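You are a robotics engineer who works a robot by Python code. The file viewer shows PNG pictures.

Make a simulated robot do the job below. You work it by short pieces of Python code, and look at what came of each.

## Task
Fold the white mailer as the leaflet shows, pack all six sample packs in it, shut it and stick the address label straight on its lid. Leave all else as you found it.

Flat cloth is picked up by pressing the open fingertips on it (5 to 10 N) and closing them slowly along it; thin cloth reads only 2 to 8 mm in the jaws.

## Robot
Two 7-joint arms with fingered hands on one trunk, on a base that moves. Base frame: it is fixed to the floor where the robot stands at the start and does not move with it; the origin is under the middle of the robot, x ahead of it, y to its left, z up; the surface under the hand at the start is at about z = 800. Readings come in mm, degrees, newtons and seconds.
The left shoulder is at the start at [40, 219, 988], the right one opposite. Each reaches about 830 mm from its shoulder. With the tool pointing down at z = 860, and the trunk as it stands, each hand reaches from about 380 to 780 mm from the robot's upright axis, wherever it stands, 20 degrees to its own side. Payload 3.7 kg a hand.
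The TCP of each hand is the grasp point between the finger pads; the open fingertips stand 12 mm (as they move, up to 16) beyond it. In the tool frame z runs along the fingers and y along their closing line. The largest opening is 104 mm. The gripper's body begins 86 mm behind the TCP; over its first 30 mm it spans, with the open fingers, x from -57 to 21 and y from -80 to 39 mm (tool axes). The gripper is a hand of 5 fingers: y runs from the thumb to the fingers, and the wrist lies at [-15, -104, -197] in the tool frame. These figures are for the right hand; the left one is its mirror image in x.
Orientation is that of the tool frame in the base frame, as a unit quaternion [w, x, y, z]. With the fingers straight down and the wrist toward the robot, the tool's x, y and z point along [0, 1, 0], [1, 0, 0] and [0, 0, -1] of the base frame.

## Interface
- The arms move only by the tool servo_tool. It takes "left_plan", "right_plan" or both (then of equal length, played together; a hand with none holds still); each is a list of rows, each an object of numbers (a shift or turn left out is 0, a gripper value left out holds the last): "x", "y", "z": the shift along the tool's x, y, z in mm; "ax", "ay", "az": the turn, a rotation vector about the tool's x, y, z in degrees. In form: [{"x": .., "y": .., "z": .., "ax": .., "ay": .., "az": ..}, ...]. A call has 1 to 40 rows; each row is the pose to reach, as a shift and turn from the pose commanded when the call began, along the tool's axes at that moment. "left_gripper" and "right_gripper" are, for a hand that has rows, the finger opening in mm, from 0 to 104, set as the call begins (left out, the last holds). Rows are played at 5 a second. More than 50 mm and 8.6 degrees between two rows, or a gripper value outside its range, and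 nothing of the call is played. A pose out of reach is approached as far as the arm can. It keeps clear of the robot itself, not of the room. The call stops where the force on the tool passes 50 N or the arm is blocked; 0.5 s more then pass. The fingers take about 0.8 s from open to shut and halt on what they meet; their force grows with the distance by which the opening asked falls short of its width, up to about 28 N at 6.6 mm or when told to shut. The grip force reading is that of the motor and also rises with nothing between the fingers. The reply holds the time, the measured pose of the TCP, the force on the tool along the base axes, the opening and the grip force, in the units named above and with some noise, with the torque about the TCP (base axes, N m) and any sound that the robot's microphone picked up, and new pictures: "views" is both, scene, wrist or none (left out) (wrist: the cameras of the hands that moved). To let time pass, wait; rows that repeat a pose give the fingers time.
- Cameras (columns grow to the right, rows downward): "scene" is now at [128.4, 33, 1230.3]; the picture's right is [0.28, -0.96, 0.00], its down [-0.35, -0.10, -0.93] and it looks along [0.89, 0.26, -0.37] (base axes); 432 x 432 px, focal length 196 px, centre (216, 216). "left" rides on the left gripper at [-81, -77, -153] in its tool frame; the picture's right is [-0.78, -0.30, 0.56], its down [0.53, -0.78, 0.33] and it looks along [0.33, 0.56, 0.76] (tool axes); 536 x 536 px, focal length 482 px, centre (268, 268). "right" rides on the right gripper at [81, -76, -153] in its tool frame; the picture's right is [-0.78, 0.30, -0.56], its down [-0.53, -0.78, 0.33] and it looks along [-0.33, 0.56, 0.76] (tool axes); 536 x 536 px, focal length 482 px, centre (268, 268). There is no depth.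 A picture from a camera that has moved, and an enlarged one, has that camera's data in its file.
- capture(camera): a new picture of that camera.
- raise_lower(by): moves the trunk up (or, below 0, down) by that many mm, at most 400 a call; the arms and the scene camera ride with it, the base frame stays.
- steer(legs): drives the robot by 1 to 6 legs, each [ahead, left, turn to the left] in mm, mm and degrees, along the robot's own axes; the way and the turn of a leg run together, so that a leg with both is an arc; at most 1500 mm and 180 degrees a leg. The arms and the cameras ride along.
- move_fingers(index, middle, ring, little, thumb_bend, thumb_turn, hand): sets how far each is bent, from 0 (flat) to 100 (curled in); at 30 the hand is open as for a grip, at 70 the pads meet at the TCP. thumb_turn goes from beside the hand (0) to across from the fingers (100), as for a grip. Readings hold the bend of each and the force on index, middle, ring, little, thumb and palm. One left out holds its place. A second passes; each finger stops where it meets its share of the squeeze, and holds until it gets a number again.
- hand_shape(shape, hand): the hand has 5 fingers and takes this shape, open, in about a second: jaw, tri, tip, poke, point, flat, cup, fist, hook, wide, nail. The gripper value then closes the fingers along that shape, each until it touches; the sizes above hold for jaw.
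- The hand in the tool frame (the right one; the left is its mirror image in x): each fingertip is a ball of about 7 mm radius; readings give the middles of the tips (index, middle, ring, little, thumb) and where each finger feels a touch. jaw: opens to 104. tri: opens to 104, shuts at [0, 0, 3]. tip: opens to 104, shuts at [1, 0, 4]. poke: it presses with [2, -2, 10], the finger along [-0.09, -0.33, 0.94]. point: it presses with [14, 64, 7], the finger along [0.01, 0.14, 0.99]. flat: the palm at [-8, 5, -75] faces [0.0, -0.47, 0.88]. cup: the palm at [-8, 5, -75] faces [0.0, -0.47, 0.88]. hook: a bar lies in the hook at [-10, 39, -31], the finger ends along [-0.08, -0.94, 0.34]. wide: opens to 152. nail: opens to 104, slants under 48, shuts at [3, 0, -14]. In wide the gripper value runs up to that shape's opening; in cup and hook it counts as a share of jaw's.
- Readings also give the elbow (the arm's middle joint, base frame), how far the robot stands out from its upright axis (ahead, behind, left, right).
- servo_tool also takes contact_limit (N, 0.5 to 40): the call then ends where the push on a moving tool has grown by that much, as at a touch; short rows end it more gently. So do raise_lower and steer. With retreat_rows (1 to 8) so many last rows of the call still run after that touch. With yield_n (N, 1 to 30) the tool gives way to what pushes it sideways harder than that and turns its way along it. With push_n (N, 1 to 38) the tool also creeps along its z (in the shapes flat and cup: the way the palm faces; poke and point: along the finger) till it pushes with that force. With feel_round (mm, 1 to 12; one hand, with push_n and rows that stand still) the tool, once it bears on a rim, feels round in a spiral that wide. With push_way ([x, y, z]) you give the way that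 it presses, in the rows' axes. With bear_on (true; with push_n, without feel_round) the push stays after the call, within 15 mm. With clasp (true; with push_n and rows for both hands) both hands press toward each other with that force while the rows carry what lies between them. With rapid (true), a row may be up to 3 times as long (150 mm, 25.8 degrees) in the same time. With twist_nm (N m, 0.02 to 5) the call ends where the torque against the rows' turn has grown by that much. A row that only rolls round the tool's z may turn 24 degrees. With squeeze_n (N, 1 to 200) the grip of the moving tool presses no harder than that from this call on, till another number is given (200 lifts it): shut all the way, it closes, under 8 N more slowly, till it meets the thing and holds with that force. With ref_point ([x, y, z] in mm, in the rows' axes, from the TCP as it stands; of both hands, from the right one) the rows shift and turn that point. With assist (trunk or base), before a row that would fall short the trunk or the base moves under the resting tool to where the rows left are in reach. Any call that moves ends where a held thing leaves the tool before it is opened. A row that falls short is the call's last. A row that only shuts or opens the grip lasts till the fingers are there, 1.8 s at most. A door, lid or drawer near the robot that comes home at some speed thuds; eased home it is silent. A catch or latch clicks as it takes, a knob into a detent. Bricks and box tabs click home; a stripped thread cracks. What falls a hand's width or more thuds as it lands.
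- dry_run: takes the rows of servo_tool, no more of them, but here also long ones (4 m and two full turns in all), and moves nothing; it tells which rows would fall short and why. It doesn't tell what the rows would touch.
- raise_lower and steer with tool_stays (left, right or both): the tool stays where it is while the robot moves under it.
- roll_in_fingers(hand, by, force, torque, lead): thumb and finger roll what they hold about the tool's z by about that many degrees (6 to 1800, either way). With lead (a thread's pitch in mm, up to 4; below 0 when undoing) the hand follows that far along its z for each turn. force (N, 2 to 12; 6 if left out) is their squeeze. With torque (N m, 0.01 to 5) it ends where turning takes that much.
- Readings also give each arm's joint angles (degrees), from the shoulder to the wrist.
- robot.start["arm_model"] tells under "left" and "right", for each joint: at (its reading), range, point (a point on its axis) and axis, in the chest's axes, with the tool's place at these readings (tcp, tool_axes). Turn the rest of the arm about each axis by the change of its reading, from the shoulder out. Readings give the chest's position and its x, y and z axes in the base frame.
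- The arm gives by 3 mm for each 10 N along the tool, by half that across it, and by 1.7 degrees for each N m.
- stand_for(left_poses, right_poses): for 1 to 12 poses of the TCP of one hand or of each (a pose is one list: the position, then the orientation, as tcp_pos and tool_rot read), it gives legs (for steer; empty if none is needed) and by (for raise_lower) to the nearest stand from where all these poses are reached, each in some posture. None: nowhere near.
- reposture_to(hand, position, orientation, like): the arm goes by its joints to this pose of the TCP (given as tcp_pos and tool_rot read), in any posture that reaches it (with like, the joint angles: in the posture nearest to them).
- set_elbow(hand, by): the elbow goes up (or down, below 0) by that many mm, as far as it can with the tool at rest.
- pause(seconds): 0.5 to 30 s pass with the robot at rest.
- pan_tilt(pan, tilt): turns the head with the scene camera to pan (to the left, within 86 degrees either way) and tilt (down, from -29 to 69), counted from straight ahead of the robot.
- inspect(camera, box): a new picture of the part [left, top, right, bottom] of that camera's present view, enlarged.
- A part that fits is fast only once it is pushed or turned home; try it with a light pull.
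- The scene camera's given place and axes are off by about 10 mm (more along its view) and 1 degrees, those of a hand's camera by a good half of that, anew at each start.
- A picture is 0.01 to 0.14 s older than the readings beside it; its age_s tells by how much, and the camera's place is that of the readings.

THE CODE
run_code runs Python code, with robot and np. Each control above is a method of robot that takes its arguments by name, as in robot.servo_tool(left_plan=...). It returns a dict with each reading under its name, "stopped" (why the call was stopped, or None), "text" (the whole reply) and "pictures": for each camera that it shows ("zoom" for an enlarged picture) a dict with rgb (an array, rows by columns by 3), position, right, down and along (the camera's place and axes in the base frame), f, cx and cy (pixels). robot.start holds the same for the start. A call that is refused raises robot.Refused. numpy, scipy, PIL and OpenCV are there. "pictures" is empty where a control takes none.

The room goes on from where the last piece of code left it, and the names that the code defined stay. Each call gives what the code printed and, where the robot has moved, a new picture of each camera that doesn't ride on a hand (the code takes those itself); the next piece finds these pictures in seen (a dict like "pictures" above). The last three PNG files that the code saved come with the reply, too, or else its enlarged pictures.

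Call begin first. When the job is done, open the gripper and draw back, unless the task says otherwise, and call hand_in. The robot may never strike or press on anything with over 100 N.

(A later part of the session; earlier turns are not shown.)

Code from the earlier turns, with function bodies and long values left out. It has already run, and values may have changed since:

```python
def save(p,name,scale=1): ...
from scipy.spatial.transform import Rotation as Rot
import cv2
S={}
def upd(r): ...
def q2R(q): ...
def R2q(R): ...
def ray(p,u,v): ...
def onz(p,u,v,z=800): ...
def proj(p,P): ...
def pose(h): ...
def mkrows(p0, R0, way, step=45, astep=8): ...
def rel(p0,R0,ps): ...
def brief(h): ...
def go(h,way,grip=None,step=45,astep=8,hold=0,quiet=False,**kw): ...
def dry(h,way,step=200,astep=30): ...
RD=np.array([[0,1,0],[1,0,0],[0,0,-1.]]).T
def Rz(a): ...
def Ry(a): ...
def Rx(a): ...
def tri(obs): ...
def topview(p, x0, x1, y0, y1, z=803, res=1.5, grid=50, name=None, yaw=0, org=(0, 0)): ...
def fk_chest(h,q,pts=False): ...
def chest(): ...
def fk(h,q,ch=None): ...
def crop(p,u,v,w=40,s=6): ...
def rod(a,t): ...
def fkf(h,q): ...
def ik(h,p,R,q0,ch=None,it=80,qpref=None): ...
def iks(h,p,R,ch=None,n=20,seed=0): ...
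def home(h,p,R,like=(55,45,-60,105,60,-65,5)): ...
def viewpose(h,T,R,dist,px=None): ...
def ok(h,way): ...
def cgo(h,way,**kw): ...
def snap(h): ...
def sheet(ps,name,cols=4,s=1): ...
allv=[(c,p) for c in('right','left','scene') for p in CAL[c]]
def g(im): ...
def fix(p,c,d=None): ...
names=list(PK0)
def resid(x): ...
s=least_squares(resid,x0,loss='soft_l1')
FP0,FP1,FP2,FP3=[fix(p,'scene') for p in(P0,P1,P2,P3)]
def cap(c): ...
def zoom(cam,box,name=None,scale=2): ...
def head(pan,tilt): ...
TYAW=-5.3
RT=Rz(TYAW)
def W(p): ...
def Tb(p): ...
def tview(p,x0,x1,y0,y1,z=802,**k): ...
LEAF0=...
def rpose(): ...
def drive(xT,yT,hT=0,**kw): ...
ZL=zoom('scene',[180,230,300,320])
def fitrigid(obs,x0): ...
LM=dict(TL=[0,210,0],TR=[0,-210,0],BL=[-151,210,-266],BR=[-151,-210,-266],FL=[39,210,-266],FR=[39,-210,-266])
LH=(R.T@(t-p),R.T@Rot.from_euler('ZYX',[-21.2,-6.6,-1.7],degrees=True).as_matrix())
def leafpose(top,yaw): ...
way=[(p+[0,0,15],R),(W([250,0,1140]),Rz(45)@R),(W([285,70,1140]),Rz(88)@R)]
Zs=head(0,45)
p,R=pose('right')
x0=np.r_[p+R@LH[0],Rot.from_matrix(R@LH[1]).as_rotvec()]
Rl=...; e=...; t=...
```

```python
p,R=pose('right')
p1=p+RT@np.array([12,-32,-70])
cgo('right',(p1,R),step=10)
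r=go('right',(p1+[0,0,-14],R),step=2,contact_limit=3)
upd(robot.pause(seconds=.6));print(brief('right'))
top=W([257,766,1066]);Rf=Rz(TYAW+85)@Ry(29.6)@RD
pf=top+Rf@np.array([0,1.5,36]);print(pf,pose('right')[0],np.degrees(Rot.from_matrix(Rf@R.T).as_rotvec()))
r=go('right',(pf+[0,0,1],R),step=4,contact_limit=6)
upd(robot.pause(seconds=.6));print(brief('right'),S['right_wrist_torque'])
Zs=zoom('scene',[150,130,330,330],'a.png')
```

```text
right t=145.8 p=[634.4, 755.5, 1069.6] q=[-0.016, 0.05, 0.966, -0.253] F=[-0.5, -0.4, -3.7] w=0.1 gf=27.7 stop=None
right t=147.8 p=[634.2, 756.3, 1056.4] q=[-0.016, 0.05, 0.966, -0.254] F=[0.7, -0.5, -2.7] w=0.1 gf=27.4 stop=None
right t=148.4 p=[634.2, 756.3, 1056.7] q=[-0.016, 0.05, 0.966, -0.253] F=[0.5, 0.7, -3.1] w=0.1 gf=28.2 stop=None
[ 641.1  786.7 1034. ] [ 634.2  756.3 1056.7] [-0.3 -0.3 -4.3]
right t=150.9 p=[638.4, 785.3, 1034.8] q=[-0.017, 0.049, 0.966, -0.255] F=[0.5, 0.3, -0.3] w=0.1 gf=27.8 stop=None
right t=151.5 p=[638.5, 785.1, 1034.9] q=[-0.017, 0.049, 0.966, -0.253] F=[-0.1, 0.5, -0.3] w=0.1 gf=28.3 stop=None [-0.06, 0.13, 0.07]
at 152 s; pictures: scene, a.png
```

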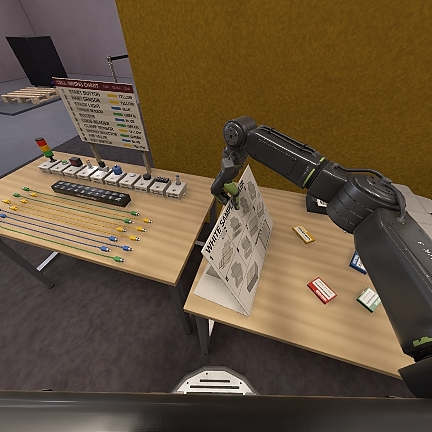

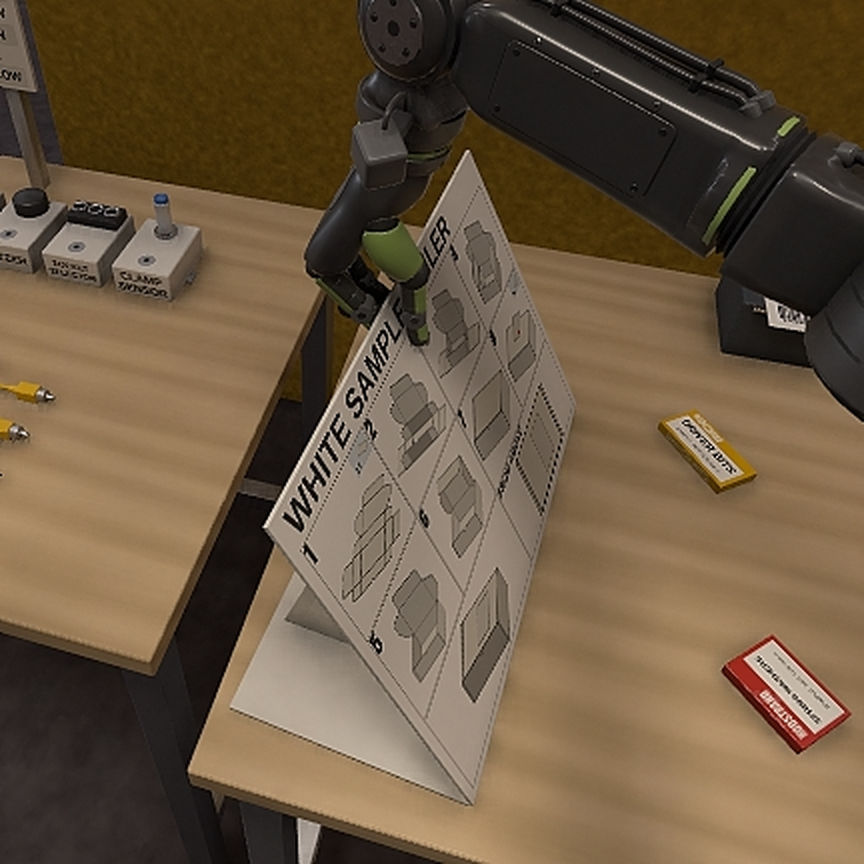

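```python
p,R=pose('right');LEAFPARK=(p.copy(),R.copy(),rpose().copy())
go('right',(p,R),grip=60,hold=6)
cgo('right',[(p-R@np.array([0,0,60]),R),(p-R@np.array([0,0,60])+[-20,-20,70],R)],step=15)
cgo('right',(W([130,500,1230]),Rz(40)@RD))
Zs=head(0,45)
t,Rl,e=fitrigid([(Zs,LM['TL'],(150+263/4.8,130+525/4.32))],np.r_[top,0,0,1.4]) if False else (None,None,None)
drive(-285,300,0)
drive(-250,0,0)
p=head(0,45);save(p,'a.png',2)
tview(p,-50,1000,-600,900,res=1,grid=100,name='b.png')
```

```text
right t=154.1 p=[639.7, 785.5, 1032.4] q=[-0.016, 0.051, 0.966, -0.255] F=[0.2, 0.7, -0.4] w=60.5 gf=0.1 stop=None
right t=156.9 p=[621.0, 791.9, 1160.6] q=[-0.016, 0.049, 0.967, -0.25] F=[-0.3, -0.3, -0.4] w=60.5 gf=0.0 stop=None
right t=159.3 p=[497.0, 550.2, 1228.7] q=[0.001, 0.423, 0.906, -0.001] F=[-0.9, -0.2, 0.4] w=60.5 gf=0.0 stop=None
robot T [-283.8  287.8] 0.5 None [440.0, 289.0, 602.0, 590.0]
robot T [-250.6   -4.1] 0.7 None [440.0, 289.0, 600.0, 591.0]
at 167 s; pictures: scene, a.png, b.png
```

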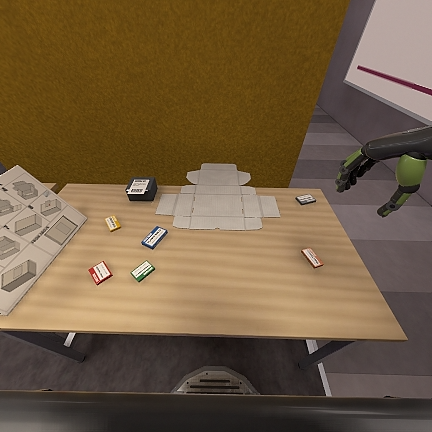

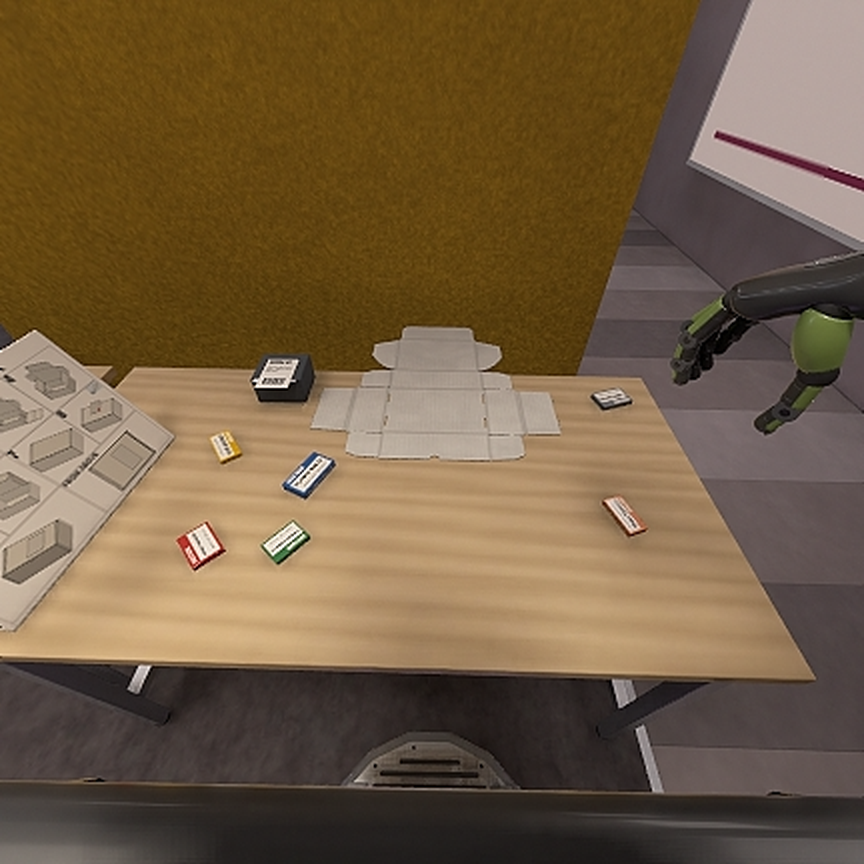

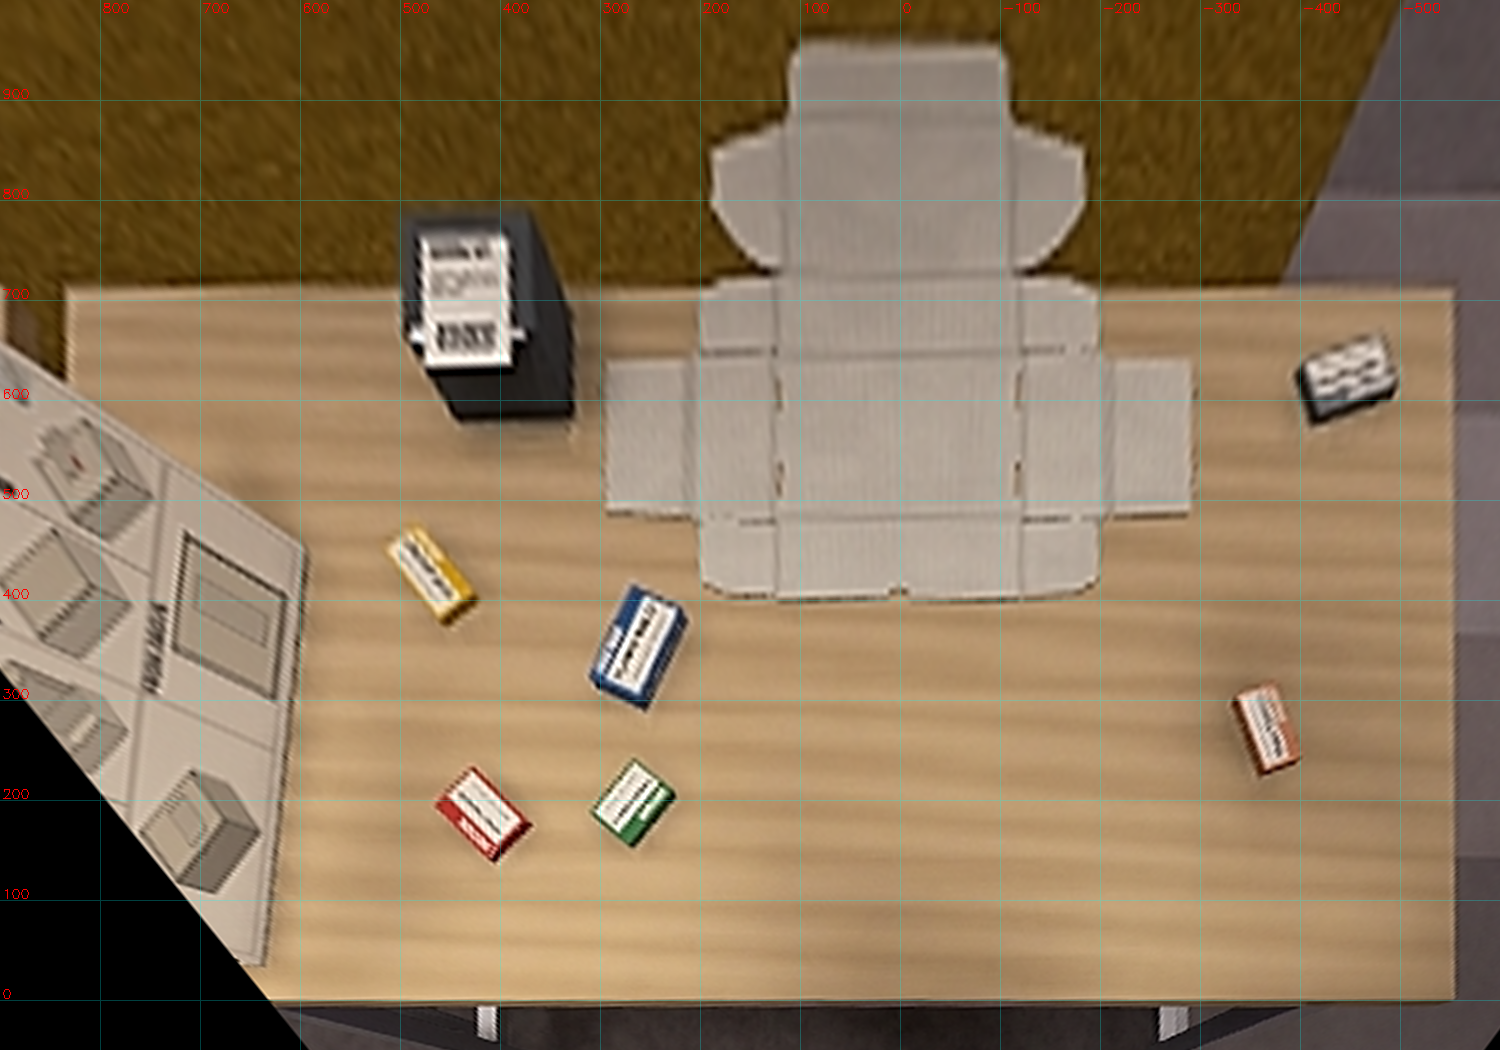

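```python
tiles=[]
for k,z in zip(names,[811,810.4,815.6,811.2]):
    c=Tb(list(s.x[18+3*names.index(k):][:2])+[0]);p=fix(allv[{'red':10,'green':3,'blue':10,'yel':10}[k]][1],'right' if k=='green' else 'left')
    tiles.append(tview(p,c[0]-70,c[0]+70,c[1]-70,c[1]+70,z=z,res=3.5,grid=20))
ph=head(-25,45)
for c in([268,-365],[615,-440]):
    uv=proj(ph,W(c+[812]));z=zoom('scene',[uv[0]-36,uv[1]-36,uv[0]+36,uv[1]+36])
    tiles.append(tview(z,c[0]-70,c[0]+70,c[1]-70,c[1]+70,z=812,res=3.5,grid=20))
sheet(tiles,'a.png',cols=3)
# leaflet rectified
src=np.float32([[85,462],[666,435],[657,803],[121,848]])
box=[130,110,330,310]
zl=ZL;src2=np.float32([proj(zl,LEAF0[k]) for k in('TL','TR','BR','BL')])
H=cv2.getPerspectiveTransform(src2,np.float32([[0,0],[1260,0],[1260,915],[0,915]]))
save(cv2.warpPerspective(zl['rgb'],H,(1260,915),flags=cv2.INTER_CUBIC),'b.png')
```

```text
at 169 s; pictures: scene, a.png, b.png
```

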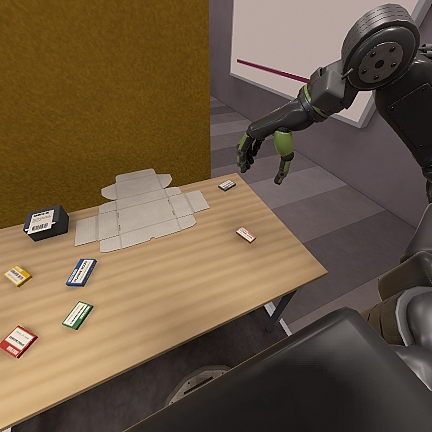

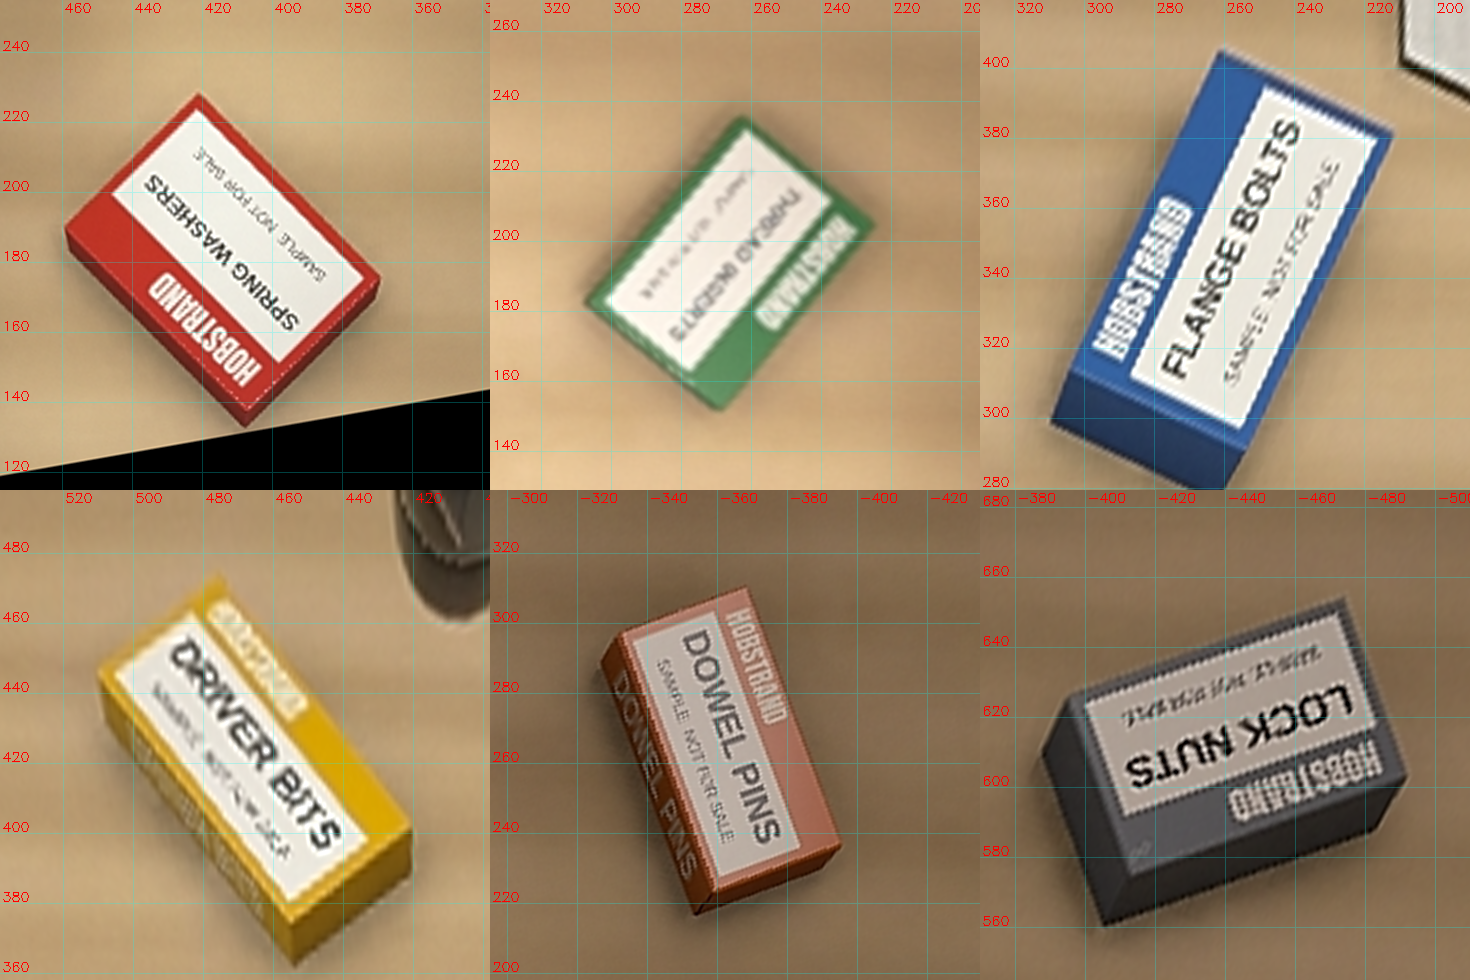

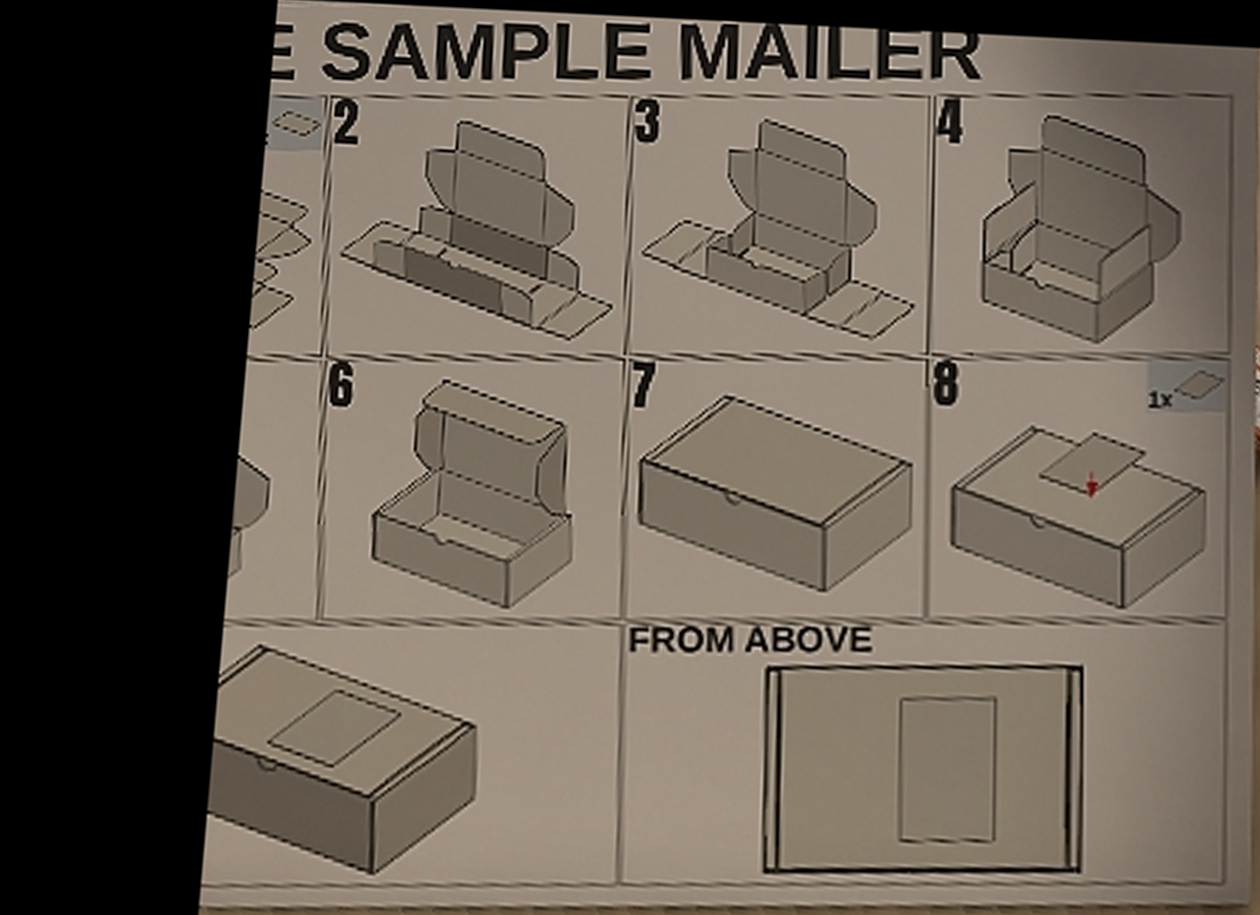

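```python
PK=dict(red=[182.4,414.4,44.5,74,54.5,11],green=[194.5,265.7,-40,68,49,11],blue=[347.4,257.4,-25.2,99,55,16],yel=[424,465,37.9,90,43,11],orange=[266.7,-363.4,20,78.5,39.5,11],black=[614.8,-443.4,-70.8,84,54,14])
def RTd(yaw,ty=0,tx=0): return RT@Rz(yaw)@Rx(tx)@Ry(ty)@RD
def tips(h):
    p,R=pose(h);return np.array([Tb(p+R@np.array(t)) for t in S[h+'_fingertips']])
def goT(h,p,R=None,**k): return go(h,(W(p),R),**k)
def exact(h,p,R,n=2,tol=1.2,**k):
    for i in range(n):
        if np.linalg.norm(pose(h)[0]-p)<tol and np.degrees(np.linalg.norm(Rot.from_matrix(pose(h)[1].T@R).as_rotvec()))<.6: break
        go(h,(p,R),quiet=True,**k)
upd(robot.raise_lower(by=-90));print(S['chest position'])
cgo('left',[(W([150,330,1050]),RTd(-30)),(W([194.5,265.7,880]),RTd(-40))],grip=95)
exact('left',W([194.5,265.7,880]),RTd(-40))
p=cap('left');save(p,'a.png',1.5)
tview(p,130,260,200,330,z=811,res=4,grid=20,name='b.png')
r=goT('left',[194.5,265.7,825],RTd(-40),step=15)
r=goT('left',[194.5,265.7,800],RTd(-40),step=1.5,contact_limit=3)
upd(robot.pause(seconds=.6));print(brief('left'));print(tips('left'),S['left_finger forces'])
```

```text
[66.8, 82.5, 1144.6]
left t=173.3 p=[534.3, 306.7, 878.5] q=[-0.003, 0.925, 0.38, -0.001] F=[0.1, 0.0, -1.0] w=95.6 gf=0.1 stop=None
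left t=175.9 p=[535.2, 311.4, 825.7] q=[0.003, 0.925, 0.381, -0.002] F=[-0.1, -0.6, 1.0] w=95.6 gf=0.0 stop=None
left t=179.0 p=[535.8, 311.7, 810.3] q=[0.003, 0.925, 0.381, 0.003] F=[-0.3, 0.4, 0.9] w=95.1 gf=0.0 stop=stopped in row 13 (left hand): the force on the tool changed by as much as was asked; the commanded pose now lies on the row's line, as far along as the tool got
left t=179.6 p=[536.2, 311.2, 810.6] q=[0.002, 0.925, 0.379, 0.001] F=[-1.3, 0.3, 2.5] w=94.5 gf=0.1 stop=None
[[231.9 227.2 806.1]
 [243.6 240.1 806.6]
 [254.5 251.2 811.3]
 [263.8 265.3 828.4]
 [153.2 302.4 807.4]] [0.0, 1.9, 0.1, 0.0, 0.0, 0.0]
at 180 s; pictures: scene, a.png, b.png
```

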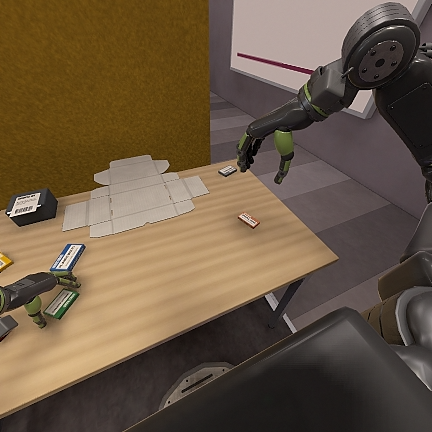

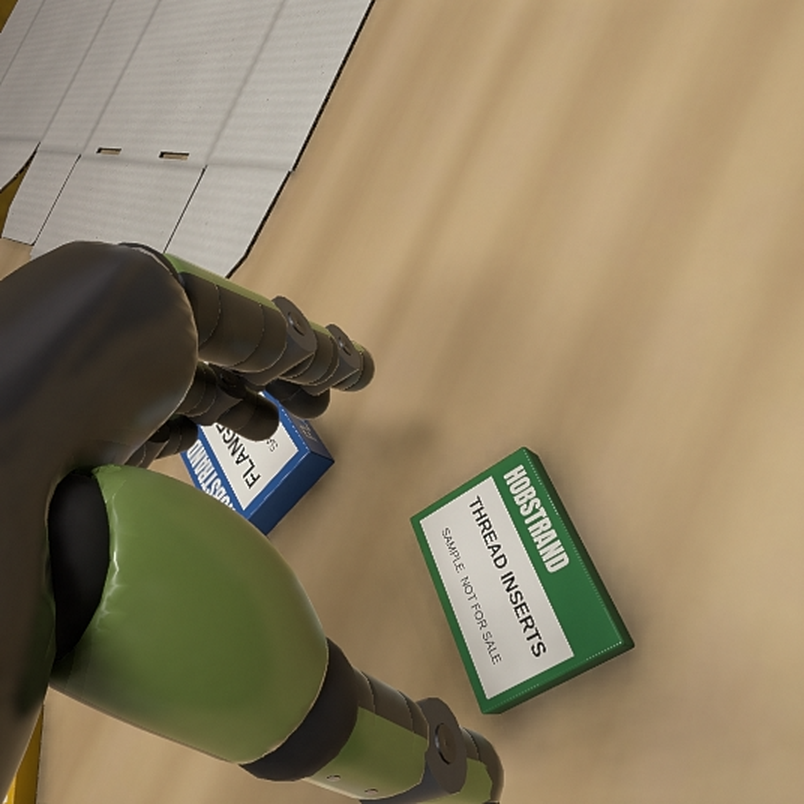

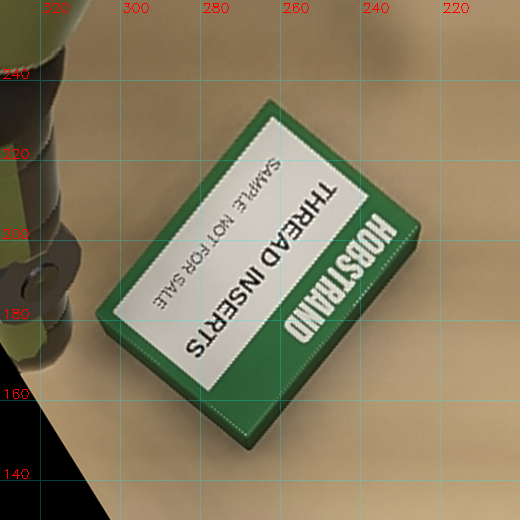

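```python
R=RTd(-40)
goT('left',[194.5,265.7,813],R)
goT('left',[194.5,265.7,813],R,grip=0,hold=7,squeeze_n=10)
print(tips('left'),S['left_finger forces'])
goT('left',[194.5,265.7,860],R,step=8)
save(cap('left'),'a.png',1.5)
print(ok('left',[(W([75,480,860]),RTd(-30))]))
```

```text
left t=180.3 p=[536.3, 309.7, 812.9] q=[-0.002, 0.925, 0.381, 0.0] F=[-0.2, -0.2, 0.0] w=95.1 gf=0.1 stop=None
left t=182.2 p=[536.5, 311.6, 813.2] q=[-0.001, 0.925, 0.381, 0.0] F=[-0.8, 0.0, 0.2] w=71.5 gf=10.0 stop=None
[[226.8 232.1 807.2]
 [236.1 246.4 809.1]
 [246.3 260.5 813.5]
 [256.4 271.1 826.2]
 [166.6 289.5 810.8]] [0.1, 6.0, 1.1, 0.0, 7.1, 0.0]
left t=183.8 p=[534.5, 310.7, 859.7] q=[-0.001, 0.925, 0.381, 0.001] F=[0.9, -0.4, -0.5] w=71.4 gf=10.3 stop=None
True
at 184 s; pictures: scene, a.png
```

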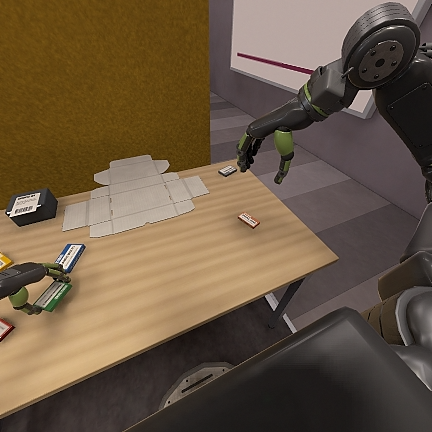

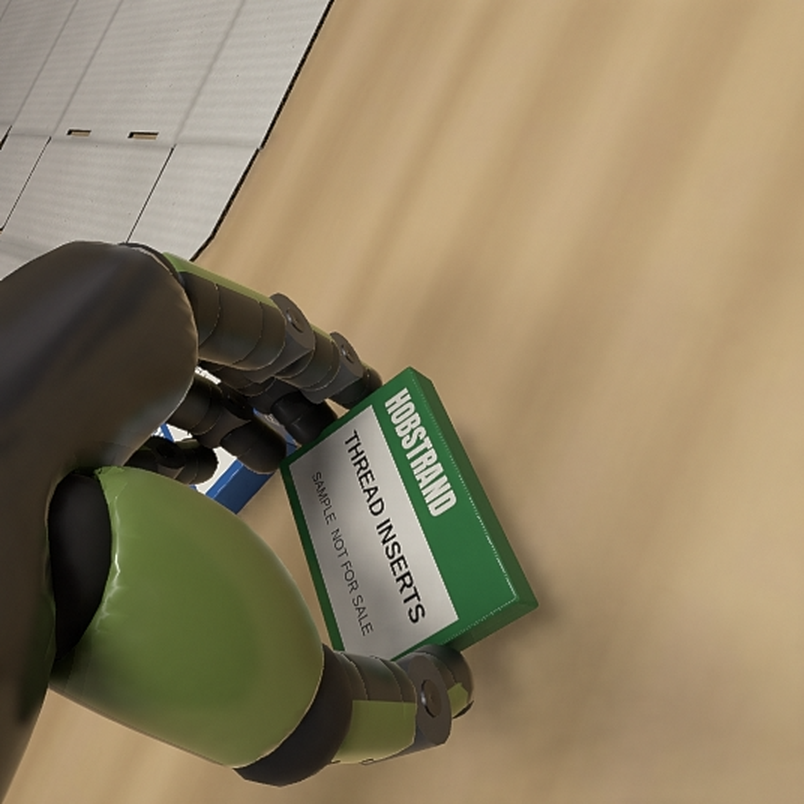

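```python
def place(h,xy,R,z0,open_to,zup=880):
    goT(h,[xy[0],xy[1],z0+12],R,step=15,quiet=True)
    r=goT(h,[xy[0],xy[1],z0-2],R,step=1.5,contact_limit=2)
    p,_=pose(h)
    go(h,(p+[0,0,.5],R),grip=open_to,hold=5,quiet=True)
    goT(h,[xy[0],xy[1],zup],R,step=15,quiet=True)
def pick(h,xy,R,wopen,z=812.5,zup=865,sq=10):
    cgo(h,(W([xy[0],xy[1],850]),R),grip=wopen,quiet=True);exact(h,W([xy[0],xy[1],850]),R)
    r=goT(h,[xy[0],xy[1],820],R,step=10,contact_limit=4,quiet=True)
    if r['stopped']: print(brief(h)); raise RuntimeError('touch')
    r=goT(h,[xy[0],xy[1],z],R,step=2,contact_limit=3,quiet=True)
    if r['stopped']: print('early touch',brief(h))
    goT(h,[xy[0],xy[1],z],R,grip=0,hold=7,squeeze_n=sq)
    print(S[h+'_finger forces'])
    goT(h,[xy[0],xy[1],zup],R,step=8)
R=RTd(-30)
goT('left',[70,450,860],R,step=25)
place('left',[70,450],R,812.5,92)
PK['green'][:3]=[70,450,-30]
cgo('left',(W([100,330,1050]),RTd(-30)))
print(ok('right',[(W([200,-350,1000]),RTd(0)),(W([266.7,-363.4,850]),RTd(20)),(W([470,-470,830]),RTd(0,-10))]))
print(ok('right',[(W([200,-350,1000]),RTd(60)),(W([266.7,-363.4,850]),RTd(110)),(W([450,-470,813]),RTd(30))]))
```

```text
left t=186.5 p=[427.0, 505.6, 858.3] q=[0.002, 0.889, 0.457, -0.001] F=[0.3, -0.2, -0.5] w=71.4 gf=10.4 stop=None
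left t=190.4 p=[429.3, 506.0, 812.8] q=[0.0, 0.888, 0.46, 0.001] F=[-0.1, 0.0, 0.7] w=69.5 gf=9.2 stop=stopped in row 11 (left hand): the force on the tool changed by as much as was asked; the commanded pose now lies on the row's line, as far along as the tool got
left t=194.6 p=[449.4, 386.6, 1050.2] q=[-0.002, 0.889, 0.458, -0.002] F=[-0.1, 0.2, 0.1] w=92.8 gf=0.1 stop=None
NO: right hand would fall short: row 5 (row 5: the arm is stretched; short by 10.0 mm and 1.0 degrees; the last pose is in reach with the trunk moved by -50.0 mm; with assist the robot looks for a place from which the rows are in reach)
False
NO: right hand would fall short: row 4, 5, 6 (row 4: the arm is stretched; short by 18.0 mm and 6.0 degrees; no clear posture reaches the last pose from here; it does with the base 71.0 mm ahead and -71.0 to the left and the trunk moved by -150.0; with assist the robot looks for a place from which the rows are in reach)
False
at 195 s; pictures: scene
```

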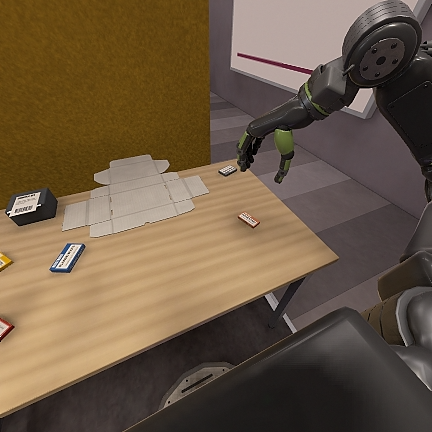

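```python
cgo('right',(W([200,-350,1000]),RTd(20)))
R=RTd(20)
pick('right',[266.7,-363.4],R,100)
print(ok('right',(W([400,-470,813]),RTd(0))))
cgo('right',(W([400,-470,860]),RTd(0)),step=25)
place('right',[400,-470],RTd(0),812.5,100)
PK['orange'][:3]=[400,-470,0]
cgo('right',(W([200,-200,1000]),RTd(45)))
cgo('left',(W([100,280,1250]),RTd(-40)))
drive(-250,330)
p=head(0,50);tview(p,-50,800,-600,900,res=1,grid=100,name='b.png')
print(ok('right',[(W([347.4,257.4,850]),RTd(65)),(W([347.4,257.4,813]),RTd(65)),(W([310,490,860]),RTd(30)),(W([310,490,813]),RTd(10))]))
```

```text
right t=196.8 p=[488.7, -304.0, 1001.4] q=[0.001, 0.609, 0.793, -0.002] F=[0.2, -1.0, -0.4] w=60.5 gf=0.0 stop=None
right t=203.5 p=[549.8, -323.2, 811.9] q=[0.0, 0.612, 0.791, 0.001] F=[-0.2, 0.2, -0.6] w=73.8 gf=9.8 stop=None
[5.6, 4.1, 0.3, 0.0, 9.3, 0.0]
right t=205.3 p=[549.2, -322.5, 863.7] q=[0.0, 0.612, 0.791, 0.0] F=[-0.3, -0.2, -1.0] w=73.9 gf=9.7 stop=None
True
right t=207.3 p=[674.2, -439.9, 861.0] q=[0.0, 0.737, 0.676, 0.001] F=[0.7, 0.6, -1.2] w=73.9 gf=9.9 stop=None
right t=211.0 p=[672.8, -440.6, 811.6] q=[0.001, 0.74, 0.673, 0.0] F=[0.5, -0.5, 1.6] w=73.3 gf=10.2 stop=stopped in row 10 (right hand): the force on the tool changed by as much as was asked; the commanded pose now lies on the row's line, as far along as the tool got
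right t=216.5 p=[500.3, -153.3, 1000.4] q=[0.0, 0.423, 0.906, 0.0] F=[-0.8, 1.4, 0.4] w=94.7 gf=0.1 stop=None
left t=218.7 p=[442.2, 336.6, 1253.4] q=[0.001, 0.924, 0.382, -0.002] F=[0.1, 0.1, 0.2] w=92.8 gf=0.1 stop=None
robot T [-248.8  322.8] 0.4 None [533.0, 358.0, 565.0, 568.0]
True
at 222 s; pictures: scene, b.png
```

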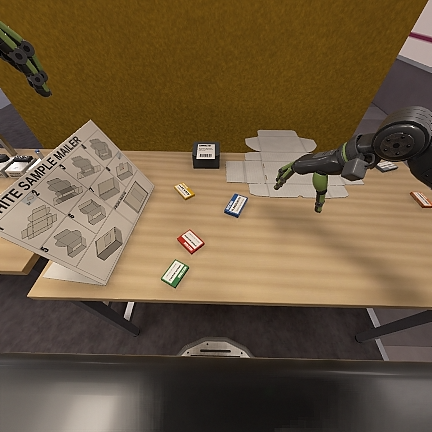

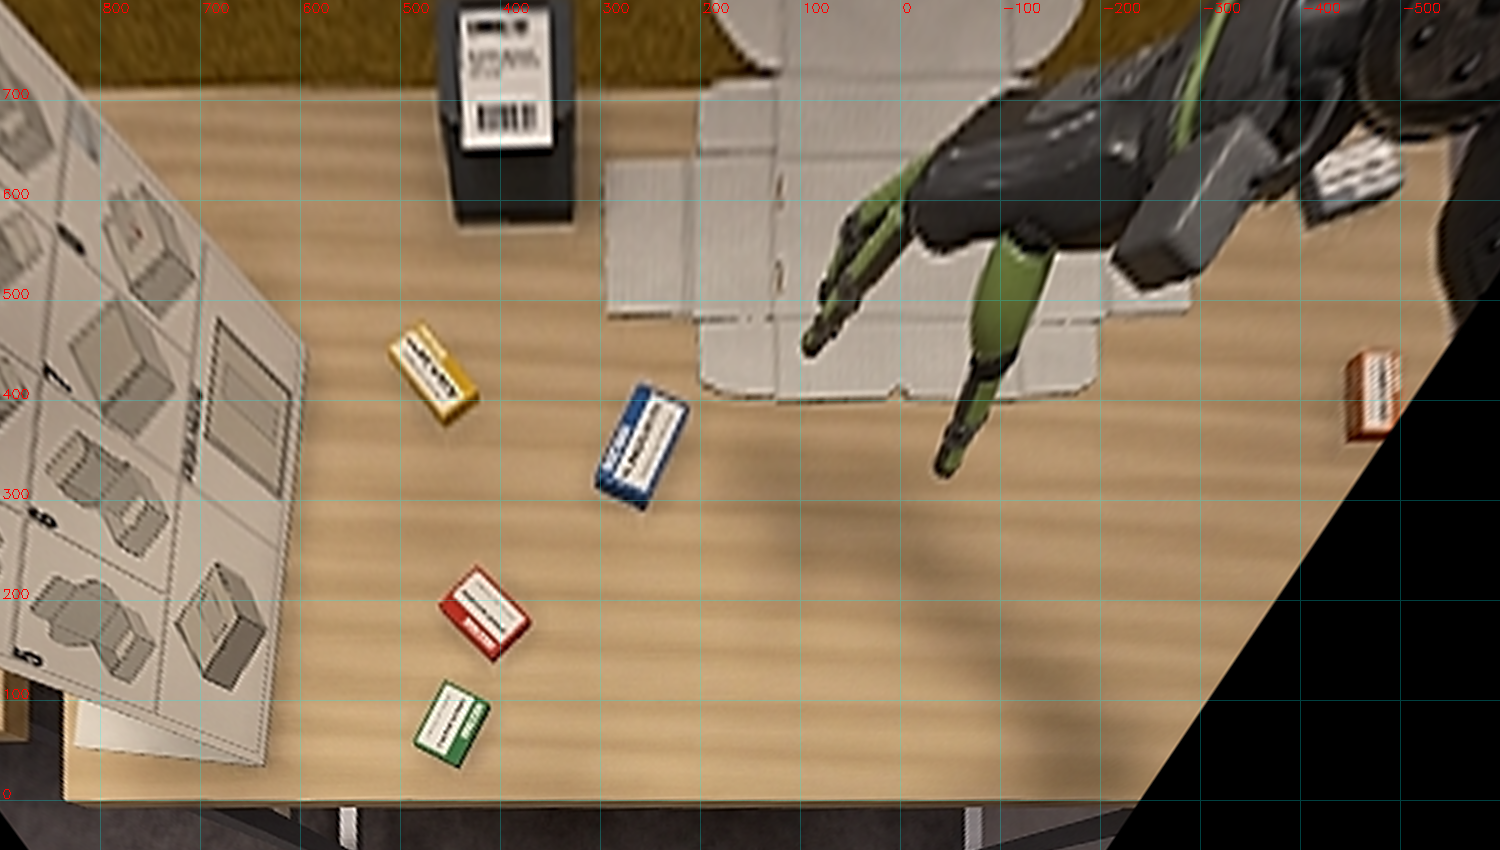

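```python
pick('right',[347.4,257.4],RTd(65),80,z=813.5)
cgo('right',(W([300,470,860]),RTd(5)),step=25)
place('right',[300,470],RTd(5),813.5,75)
PK['blue'][:3]=[300,470,-85]
cgo('right',(W([200,150,1000]),RTd(40)))
drive(-220,0)
cgo('left',(W([220,200,1050]),RTd(-40)))
p=head(0,50);tview(p,-50,800,-600,900,res=1,grid=100,name='b.png')
print(ok('right',[(W([400,-90,900]),RTd(15,-15)),(W([480,-80,812]),RTd(15,-20))]),ok('left',[(W([400,90,900]),RTd(-15,-15)),(W([480,80,812]),RTd(-15,-20))]))
```

```text
right t=230.2 p=[687.6, 286.2, 812.4] q=[-0.002, 0.261, 0.965, -0.001] F=[0.0, -0.4, 0.1] w=51.7 gf=10.4 stop=None
[3.6, 0.6, 0.9, 0.1, 5.4, 0.0]
right t=232.0 p=[686.3, 289.1, 866.8] q=[0.003, 0.262, 0.965, -0.002] F=[-1.1, 0.3, -1.9] w=50.5 gf=10.0 stop=None
right t=234.3 p=[660.5, 507.5, 860.1] q=[-0.003, 0.711, 0.704, 0.0] F=[-0.6, -0.4, -2.1] w=50.2 gf=10.5 stop=None
right t=238.3 p=[660.4, 502.7, 814.0] q=[0.001, 0.707, 0.707, 0.001] F=[-0.1, 1.1, -0.4] w=50.4 gf=9.7 stop=stopped in row 9 (right hand): the force on the tool changed by as much as was asked; the commanded pose now lies on the row's line, as far along as the tool got
right t=243.7 p=[532.0, 192.0, 999.4] q=[0.0, 0.466, 0.885, 0.001] F=[0.4, 0.0, 0.7] w=77.8 gf=0.1 stop=None
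robot T [-224.7    7.7] -0.1 None [528.0, 356.0, 568.0, 559.0]
left t=248.8 p=[554.4, 244.8, 1050.8] q=[0.0, 0.925, 0.38, 0.001] F=[-0.5, -0.3, -0.4] w=92.8 gf=0.0 stop=None
True True
at 250 s; pictures: scene, b.png
```

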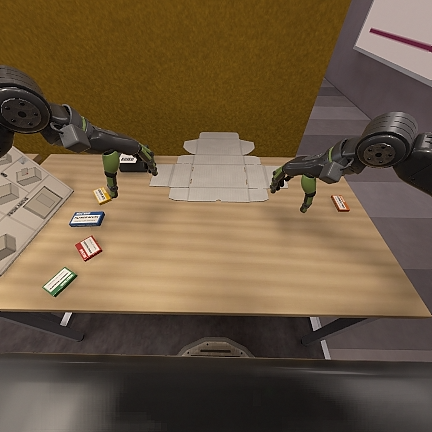

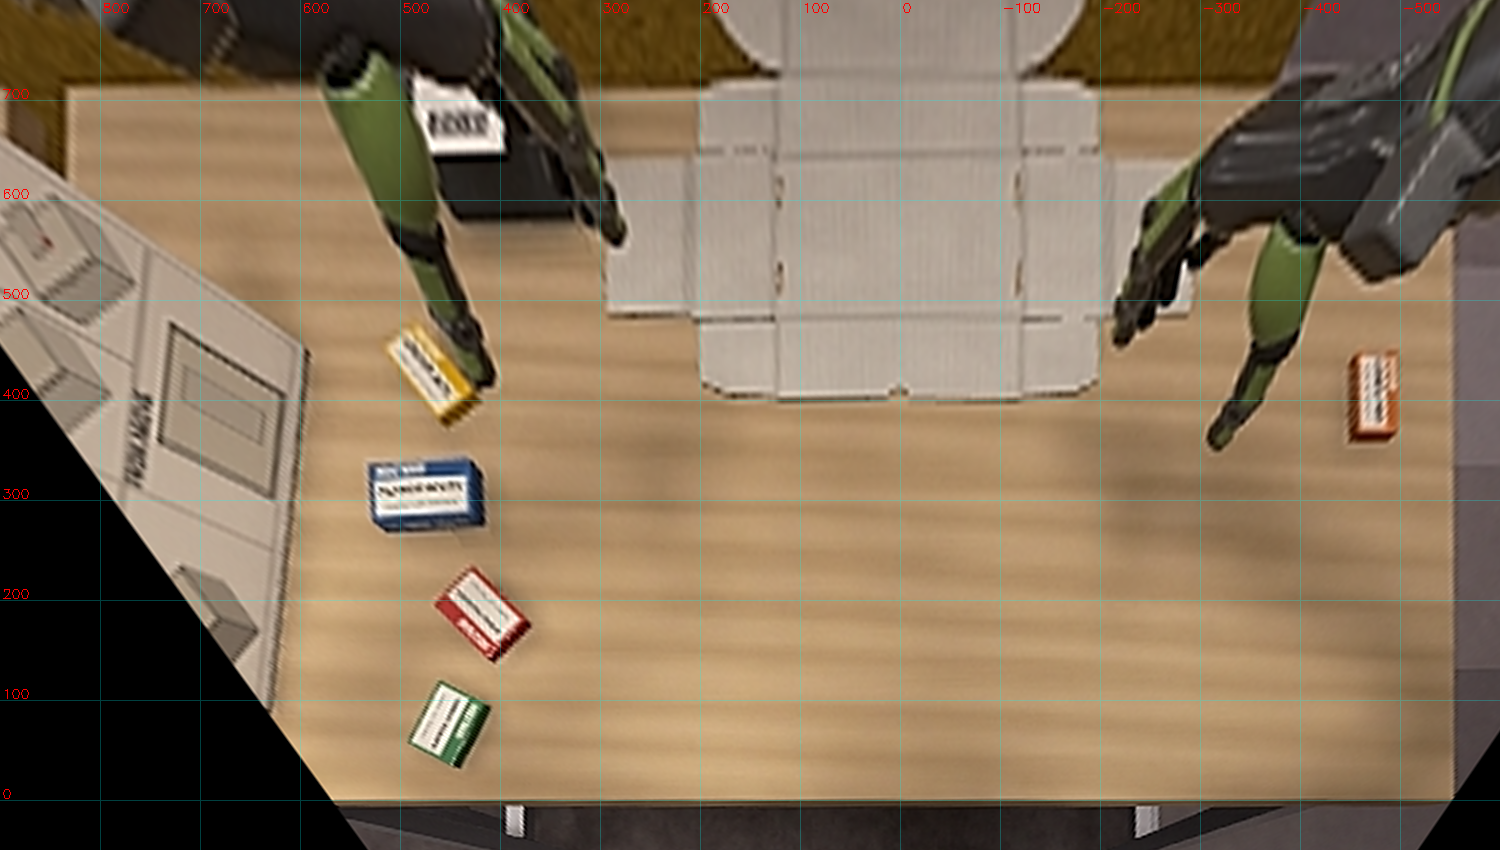

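```python
cgo('left',(W([180,330,1100]),RTd(-20)))
cgo('right',(W([260,-30,1000]),RTd(90)))
p=head(-5,42)
uv=proj(p,pose('right')[0]+[0,-30,60]);box=[uv[0]-65,uv[1]-65,uv[0]+65,uv[1]+65]
ims=[]
for sh in ['jaw','poke','point','flat','nail','hook','tri','fist']:
    upd(robot.hand_shape(shape=sh,hand='right'))
    if sh=='nail': go('right',pose('right'),grip=30,hold=6,quiet=True)
    print(sh,S['right_bend'],S['right_fingertips']);ims.append(zoom('scene',box))
sheet(ims,'a.png',cols=4,s=.9)
upd(robot.hand_shape(shape='jaw',hand='right'))
FT={}
upd(robot.move_fingers(hand='right',thumb_bend=0,thumb_turn=0))
for b in [0,15,30,45,60,70,85,100]:
    upd(robot.move_fingers(hand='right',index=b,middle=b,ring=b,little=b));upd(robot.pause(seconds=.5));FT[b]=np.array(S['right_fingertips']);print(b,S['right_bend'],S['right_fingertips'])
upd(robot.move_fingers(hand='right',index=0,middle=0,ring=0,little=0))
for tt in [0,50,100]:
  for tb in [0,30,60,100]:
    upd(robot.move_fingers(hand='right',thumb_bend=tb,thumb_turn=tt));upd(robot.pause(seconds=.5));print(tt,tb,S['right_bend'][4:],S['right_fingertips'][4])
upd(robot.hand_shape(shape='jaw',hand='right'))
```

```text
left t=251.2 p=[527.9, 373.2, 1099.1] q=[0.001, 0.845, 0.535, -0.001] F=[1.2, -1.0, -0.9] w=92.8 gf=0.1 stop=None
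right t=253.8 p=[573.4, 11.8, 1000.2] q=[0.001, 0.046, 0.999, 0.0] F=[0.6, -1.0, 0.1] w=77.8 gf=0.1 stop=None
jaw [32.0, 30.0, 30.0, 30.0, 35.0, 98.0] [[5.7, 55.7, 3.4], [-10.8, 59.2, 4.3], [-27.5, 60.3, -0.1], [-43.0, 56.4, -19.3], [0.1, -59.2, 0.9]]
poke [69.0, 92.0, 93.0, 93.0, 100.0, 95.0] [[1.9, 3.5, 3.8], [-8.6, -3.0, -46.1], [-24.4, -5.6, -52.4], [-37.6, -8.9, -56.2], [9.7, -0.9, -37.8]]
point [28.0, 97.0, 96.0, 97.0, 99.0, 59.0] [[13.9, 60.4, 2.0], [-10.7, -7.6, -51.9], [-23.1, -10.6, -55.8], [-38.7, -10.8, -62.2], [19.4, 34.2, -27.6]]
flat [4.0, 5.0, 6.0, 17.0, 34.0, 15.0] [[11.6, 89.8, -17.9], [-11.1, 99.1, -12.8], [-32.6, 91.0, -17.6], [-54.7, 65.4, -26.1], [40.5, 55.7, -46.7]]
nail [70.0, 93.0, 95.0, 96.0, 50.0, 100.0] [[1.6, 21.3, -14.0], [-8.7, -3.9, -47.4], [-24.6, -6.9, -55.2], [-37.6, -8.1, -60.7], [1.6, -22.9, -15.0]]
hook [55.0, 51.0, 54.0, 63.0, 77.0, 16.0] [[8.1, 36.1, -13.5], [-9.5, 38.0, -9.9], [-28.8, 34.2, -14.3], [-48.4, 25.1, -29.0], [49.0, 48.8, -43.5]]
tri [31.0, 31.0, 92.0, 93.0, 34.0, 92.0] [[8.8, 58.6, 2.0], [-8.5, 58.2, 3.3], [-24.9, -6.4, -51.2], [-38.4, -8.5, -57.3], [8.1, -54.1, 3.2]]
fist [97.0, 97.0, 97.0, 96.0, 88.0, 64.0] [[6.2, -5.5, -53.9], [-9.6, -7.6, -52.9], [-25.5, -10.1, -58.1], [-37.7, -9.3, -60.4], [20.9, 20.2, -18.9]]
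0 [22.0, 10.0, 6.0, 25.0, 6.0, 59.0] [[9.0, 70.4, -1.6], [-11.2, 93.9, -9.9], [-32.0, 91.9, -18.5], [-48.2, 60.3, -21.7], [56.0, -75.0, -20.4]]
15 [19.0, 15.0, 15.0, 18.0, 1.0, 46.0] [[9.0, 75.8, -5.8], [-10.7, 84.9, -3.4], [-29.8, 80.6, -8.7], [-47.3, 65.5, -24.0], [72.6, -72.7, -31.6]]
30 [30.0, 28.0, 30.0, 30.0, 1.0, 27.0] [[6.2, 58.3, 3.0], [-10.8, 63.4, 3.6], [-27.5, 60.9, -0.5], [-42.7, 57.7, -18.6], [93.4, -63.4, -53.8]]
45 [31.0, 45.0, 45.0, 43.0, 9.0, 9.0] [[6.3, 58.6, 2.8], [-10.7, 40.0, 4.0], [-28.2, 39.1, -0.5], [-41.8, 43.3, -12.6], [106.7, -48.0, -78.7]]
60 [51.0, 60.0, 60.0, 43.0, 5.0, 0.0] [[6.5, 27.9, 7.8], [-10.2, 20.4, 3.7], [-27.5, 19.3, 0.4], [-42.9, 42.5, -13.3], [108.4, -44.0, -88.9]]
70 [70.0, 70.0, 70.0, 52.0, 5.0, 0.0] [[5.6, 6.3, 4.3], [-10.4, 7.4, 3.9], [-27.9, 8.0, 0.2], [-42.4, 29.2, -9.7], [108.4, -44.0, -88.9]]
85 [75.0, 78.0, 79.0, 61.0, 5.0, 0.0] [[5.0, -3.3, -3.3], [-8.7, -9.3, -8.8], [-24.8, -12.9, -14.6], [-40.7, 15.5, -8.7], [108.4, -44.0, -88.9]]
100 [80.0, 87.0, 87.0, 70.0, 5.0, 0.0] [[2.6, -13.7, -13.8], [-10.2, -21.6, -29.8], [-23.4, -24.5, -33.9], [-40.8, 4.3, -11.0], [107.5, -43.9, -89.8]]
0 0 [4.0, 0.0] [106.8, -44.9, -89.2]
0 30 [29.0, 1.0] [108.0, -28.0, -80.1]
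0 60 [33.0, 7.0] [103.7, -6.3, -73.8]
0 100 [34.0, 13.0] [80.2, 32.3, -60.8]
50 0 [18.0, 29.0] [89.7, -57.7, -42.2]
50 30 [31.0, 50.0] [72.5, -54.8, -20.9]
50 60 [36.0, 43.0] [66.4, -34.5, -13.7]
50 100 [84.0, 36.0] [45.3, 15.3, -14.3]
100 0 [32.0, 45.0] [69.7, -45.4, -17.8]
100 30 [32.0, 86.0] [23.7, -60.9, 0.4]
100 60 [32.0, 100.0] [-4.1, -44.2, 5.3]
100 100 [32.0, 95.0] [1.6, 4.7, 2.3]
at 309 s; pictures: scene, a.png
```

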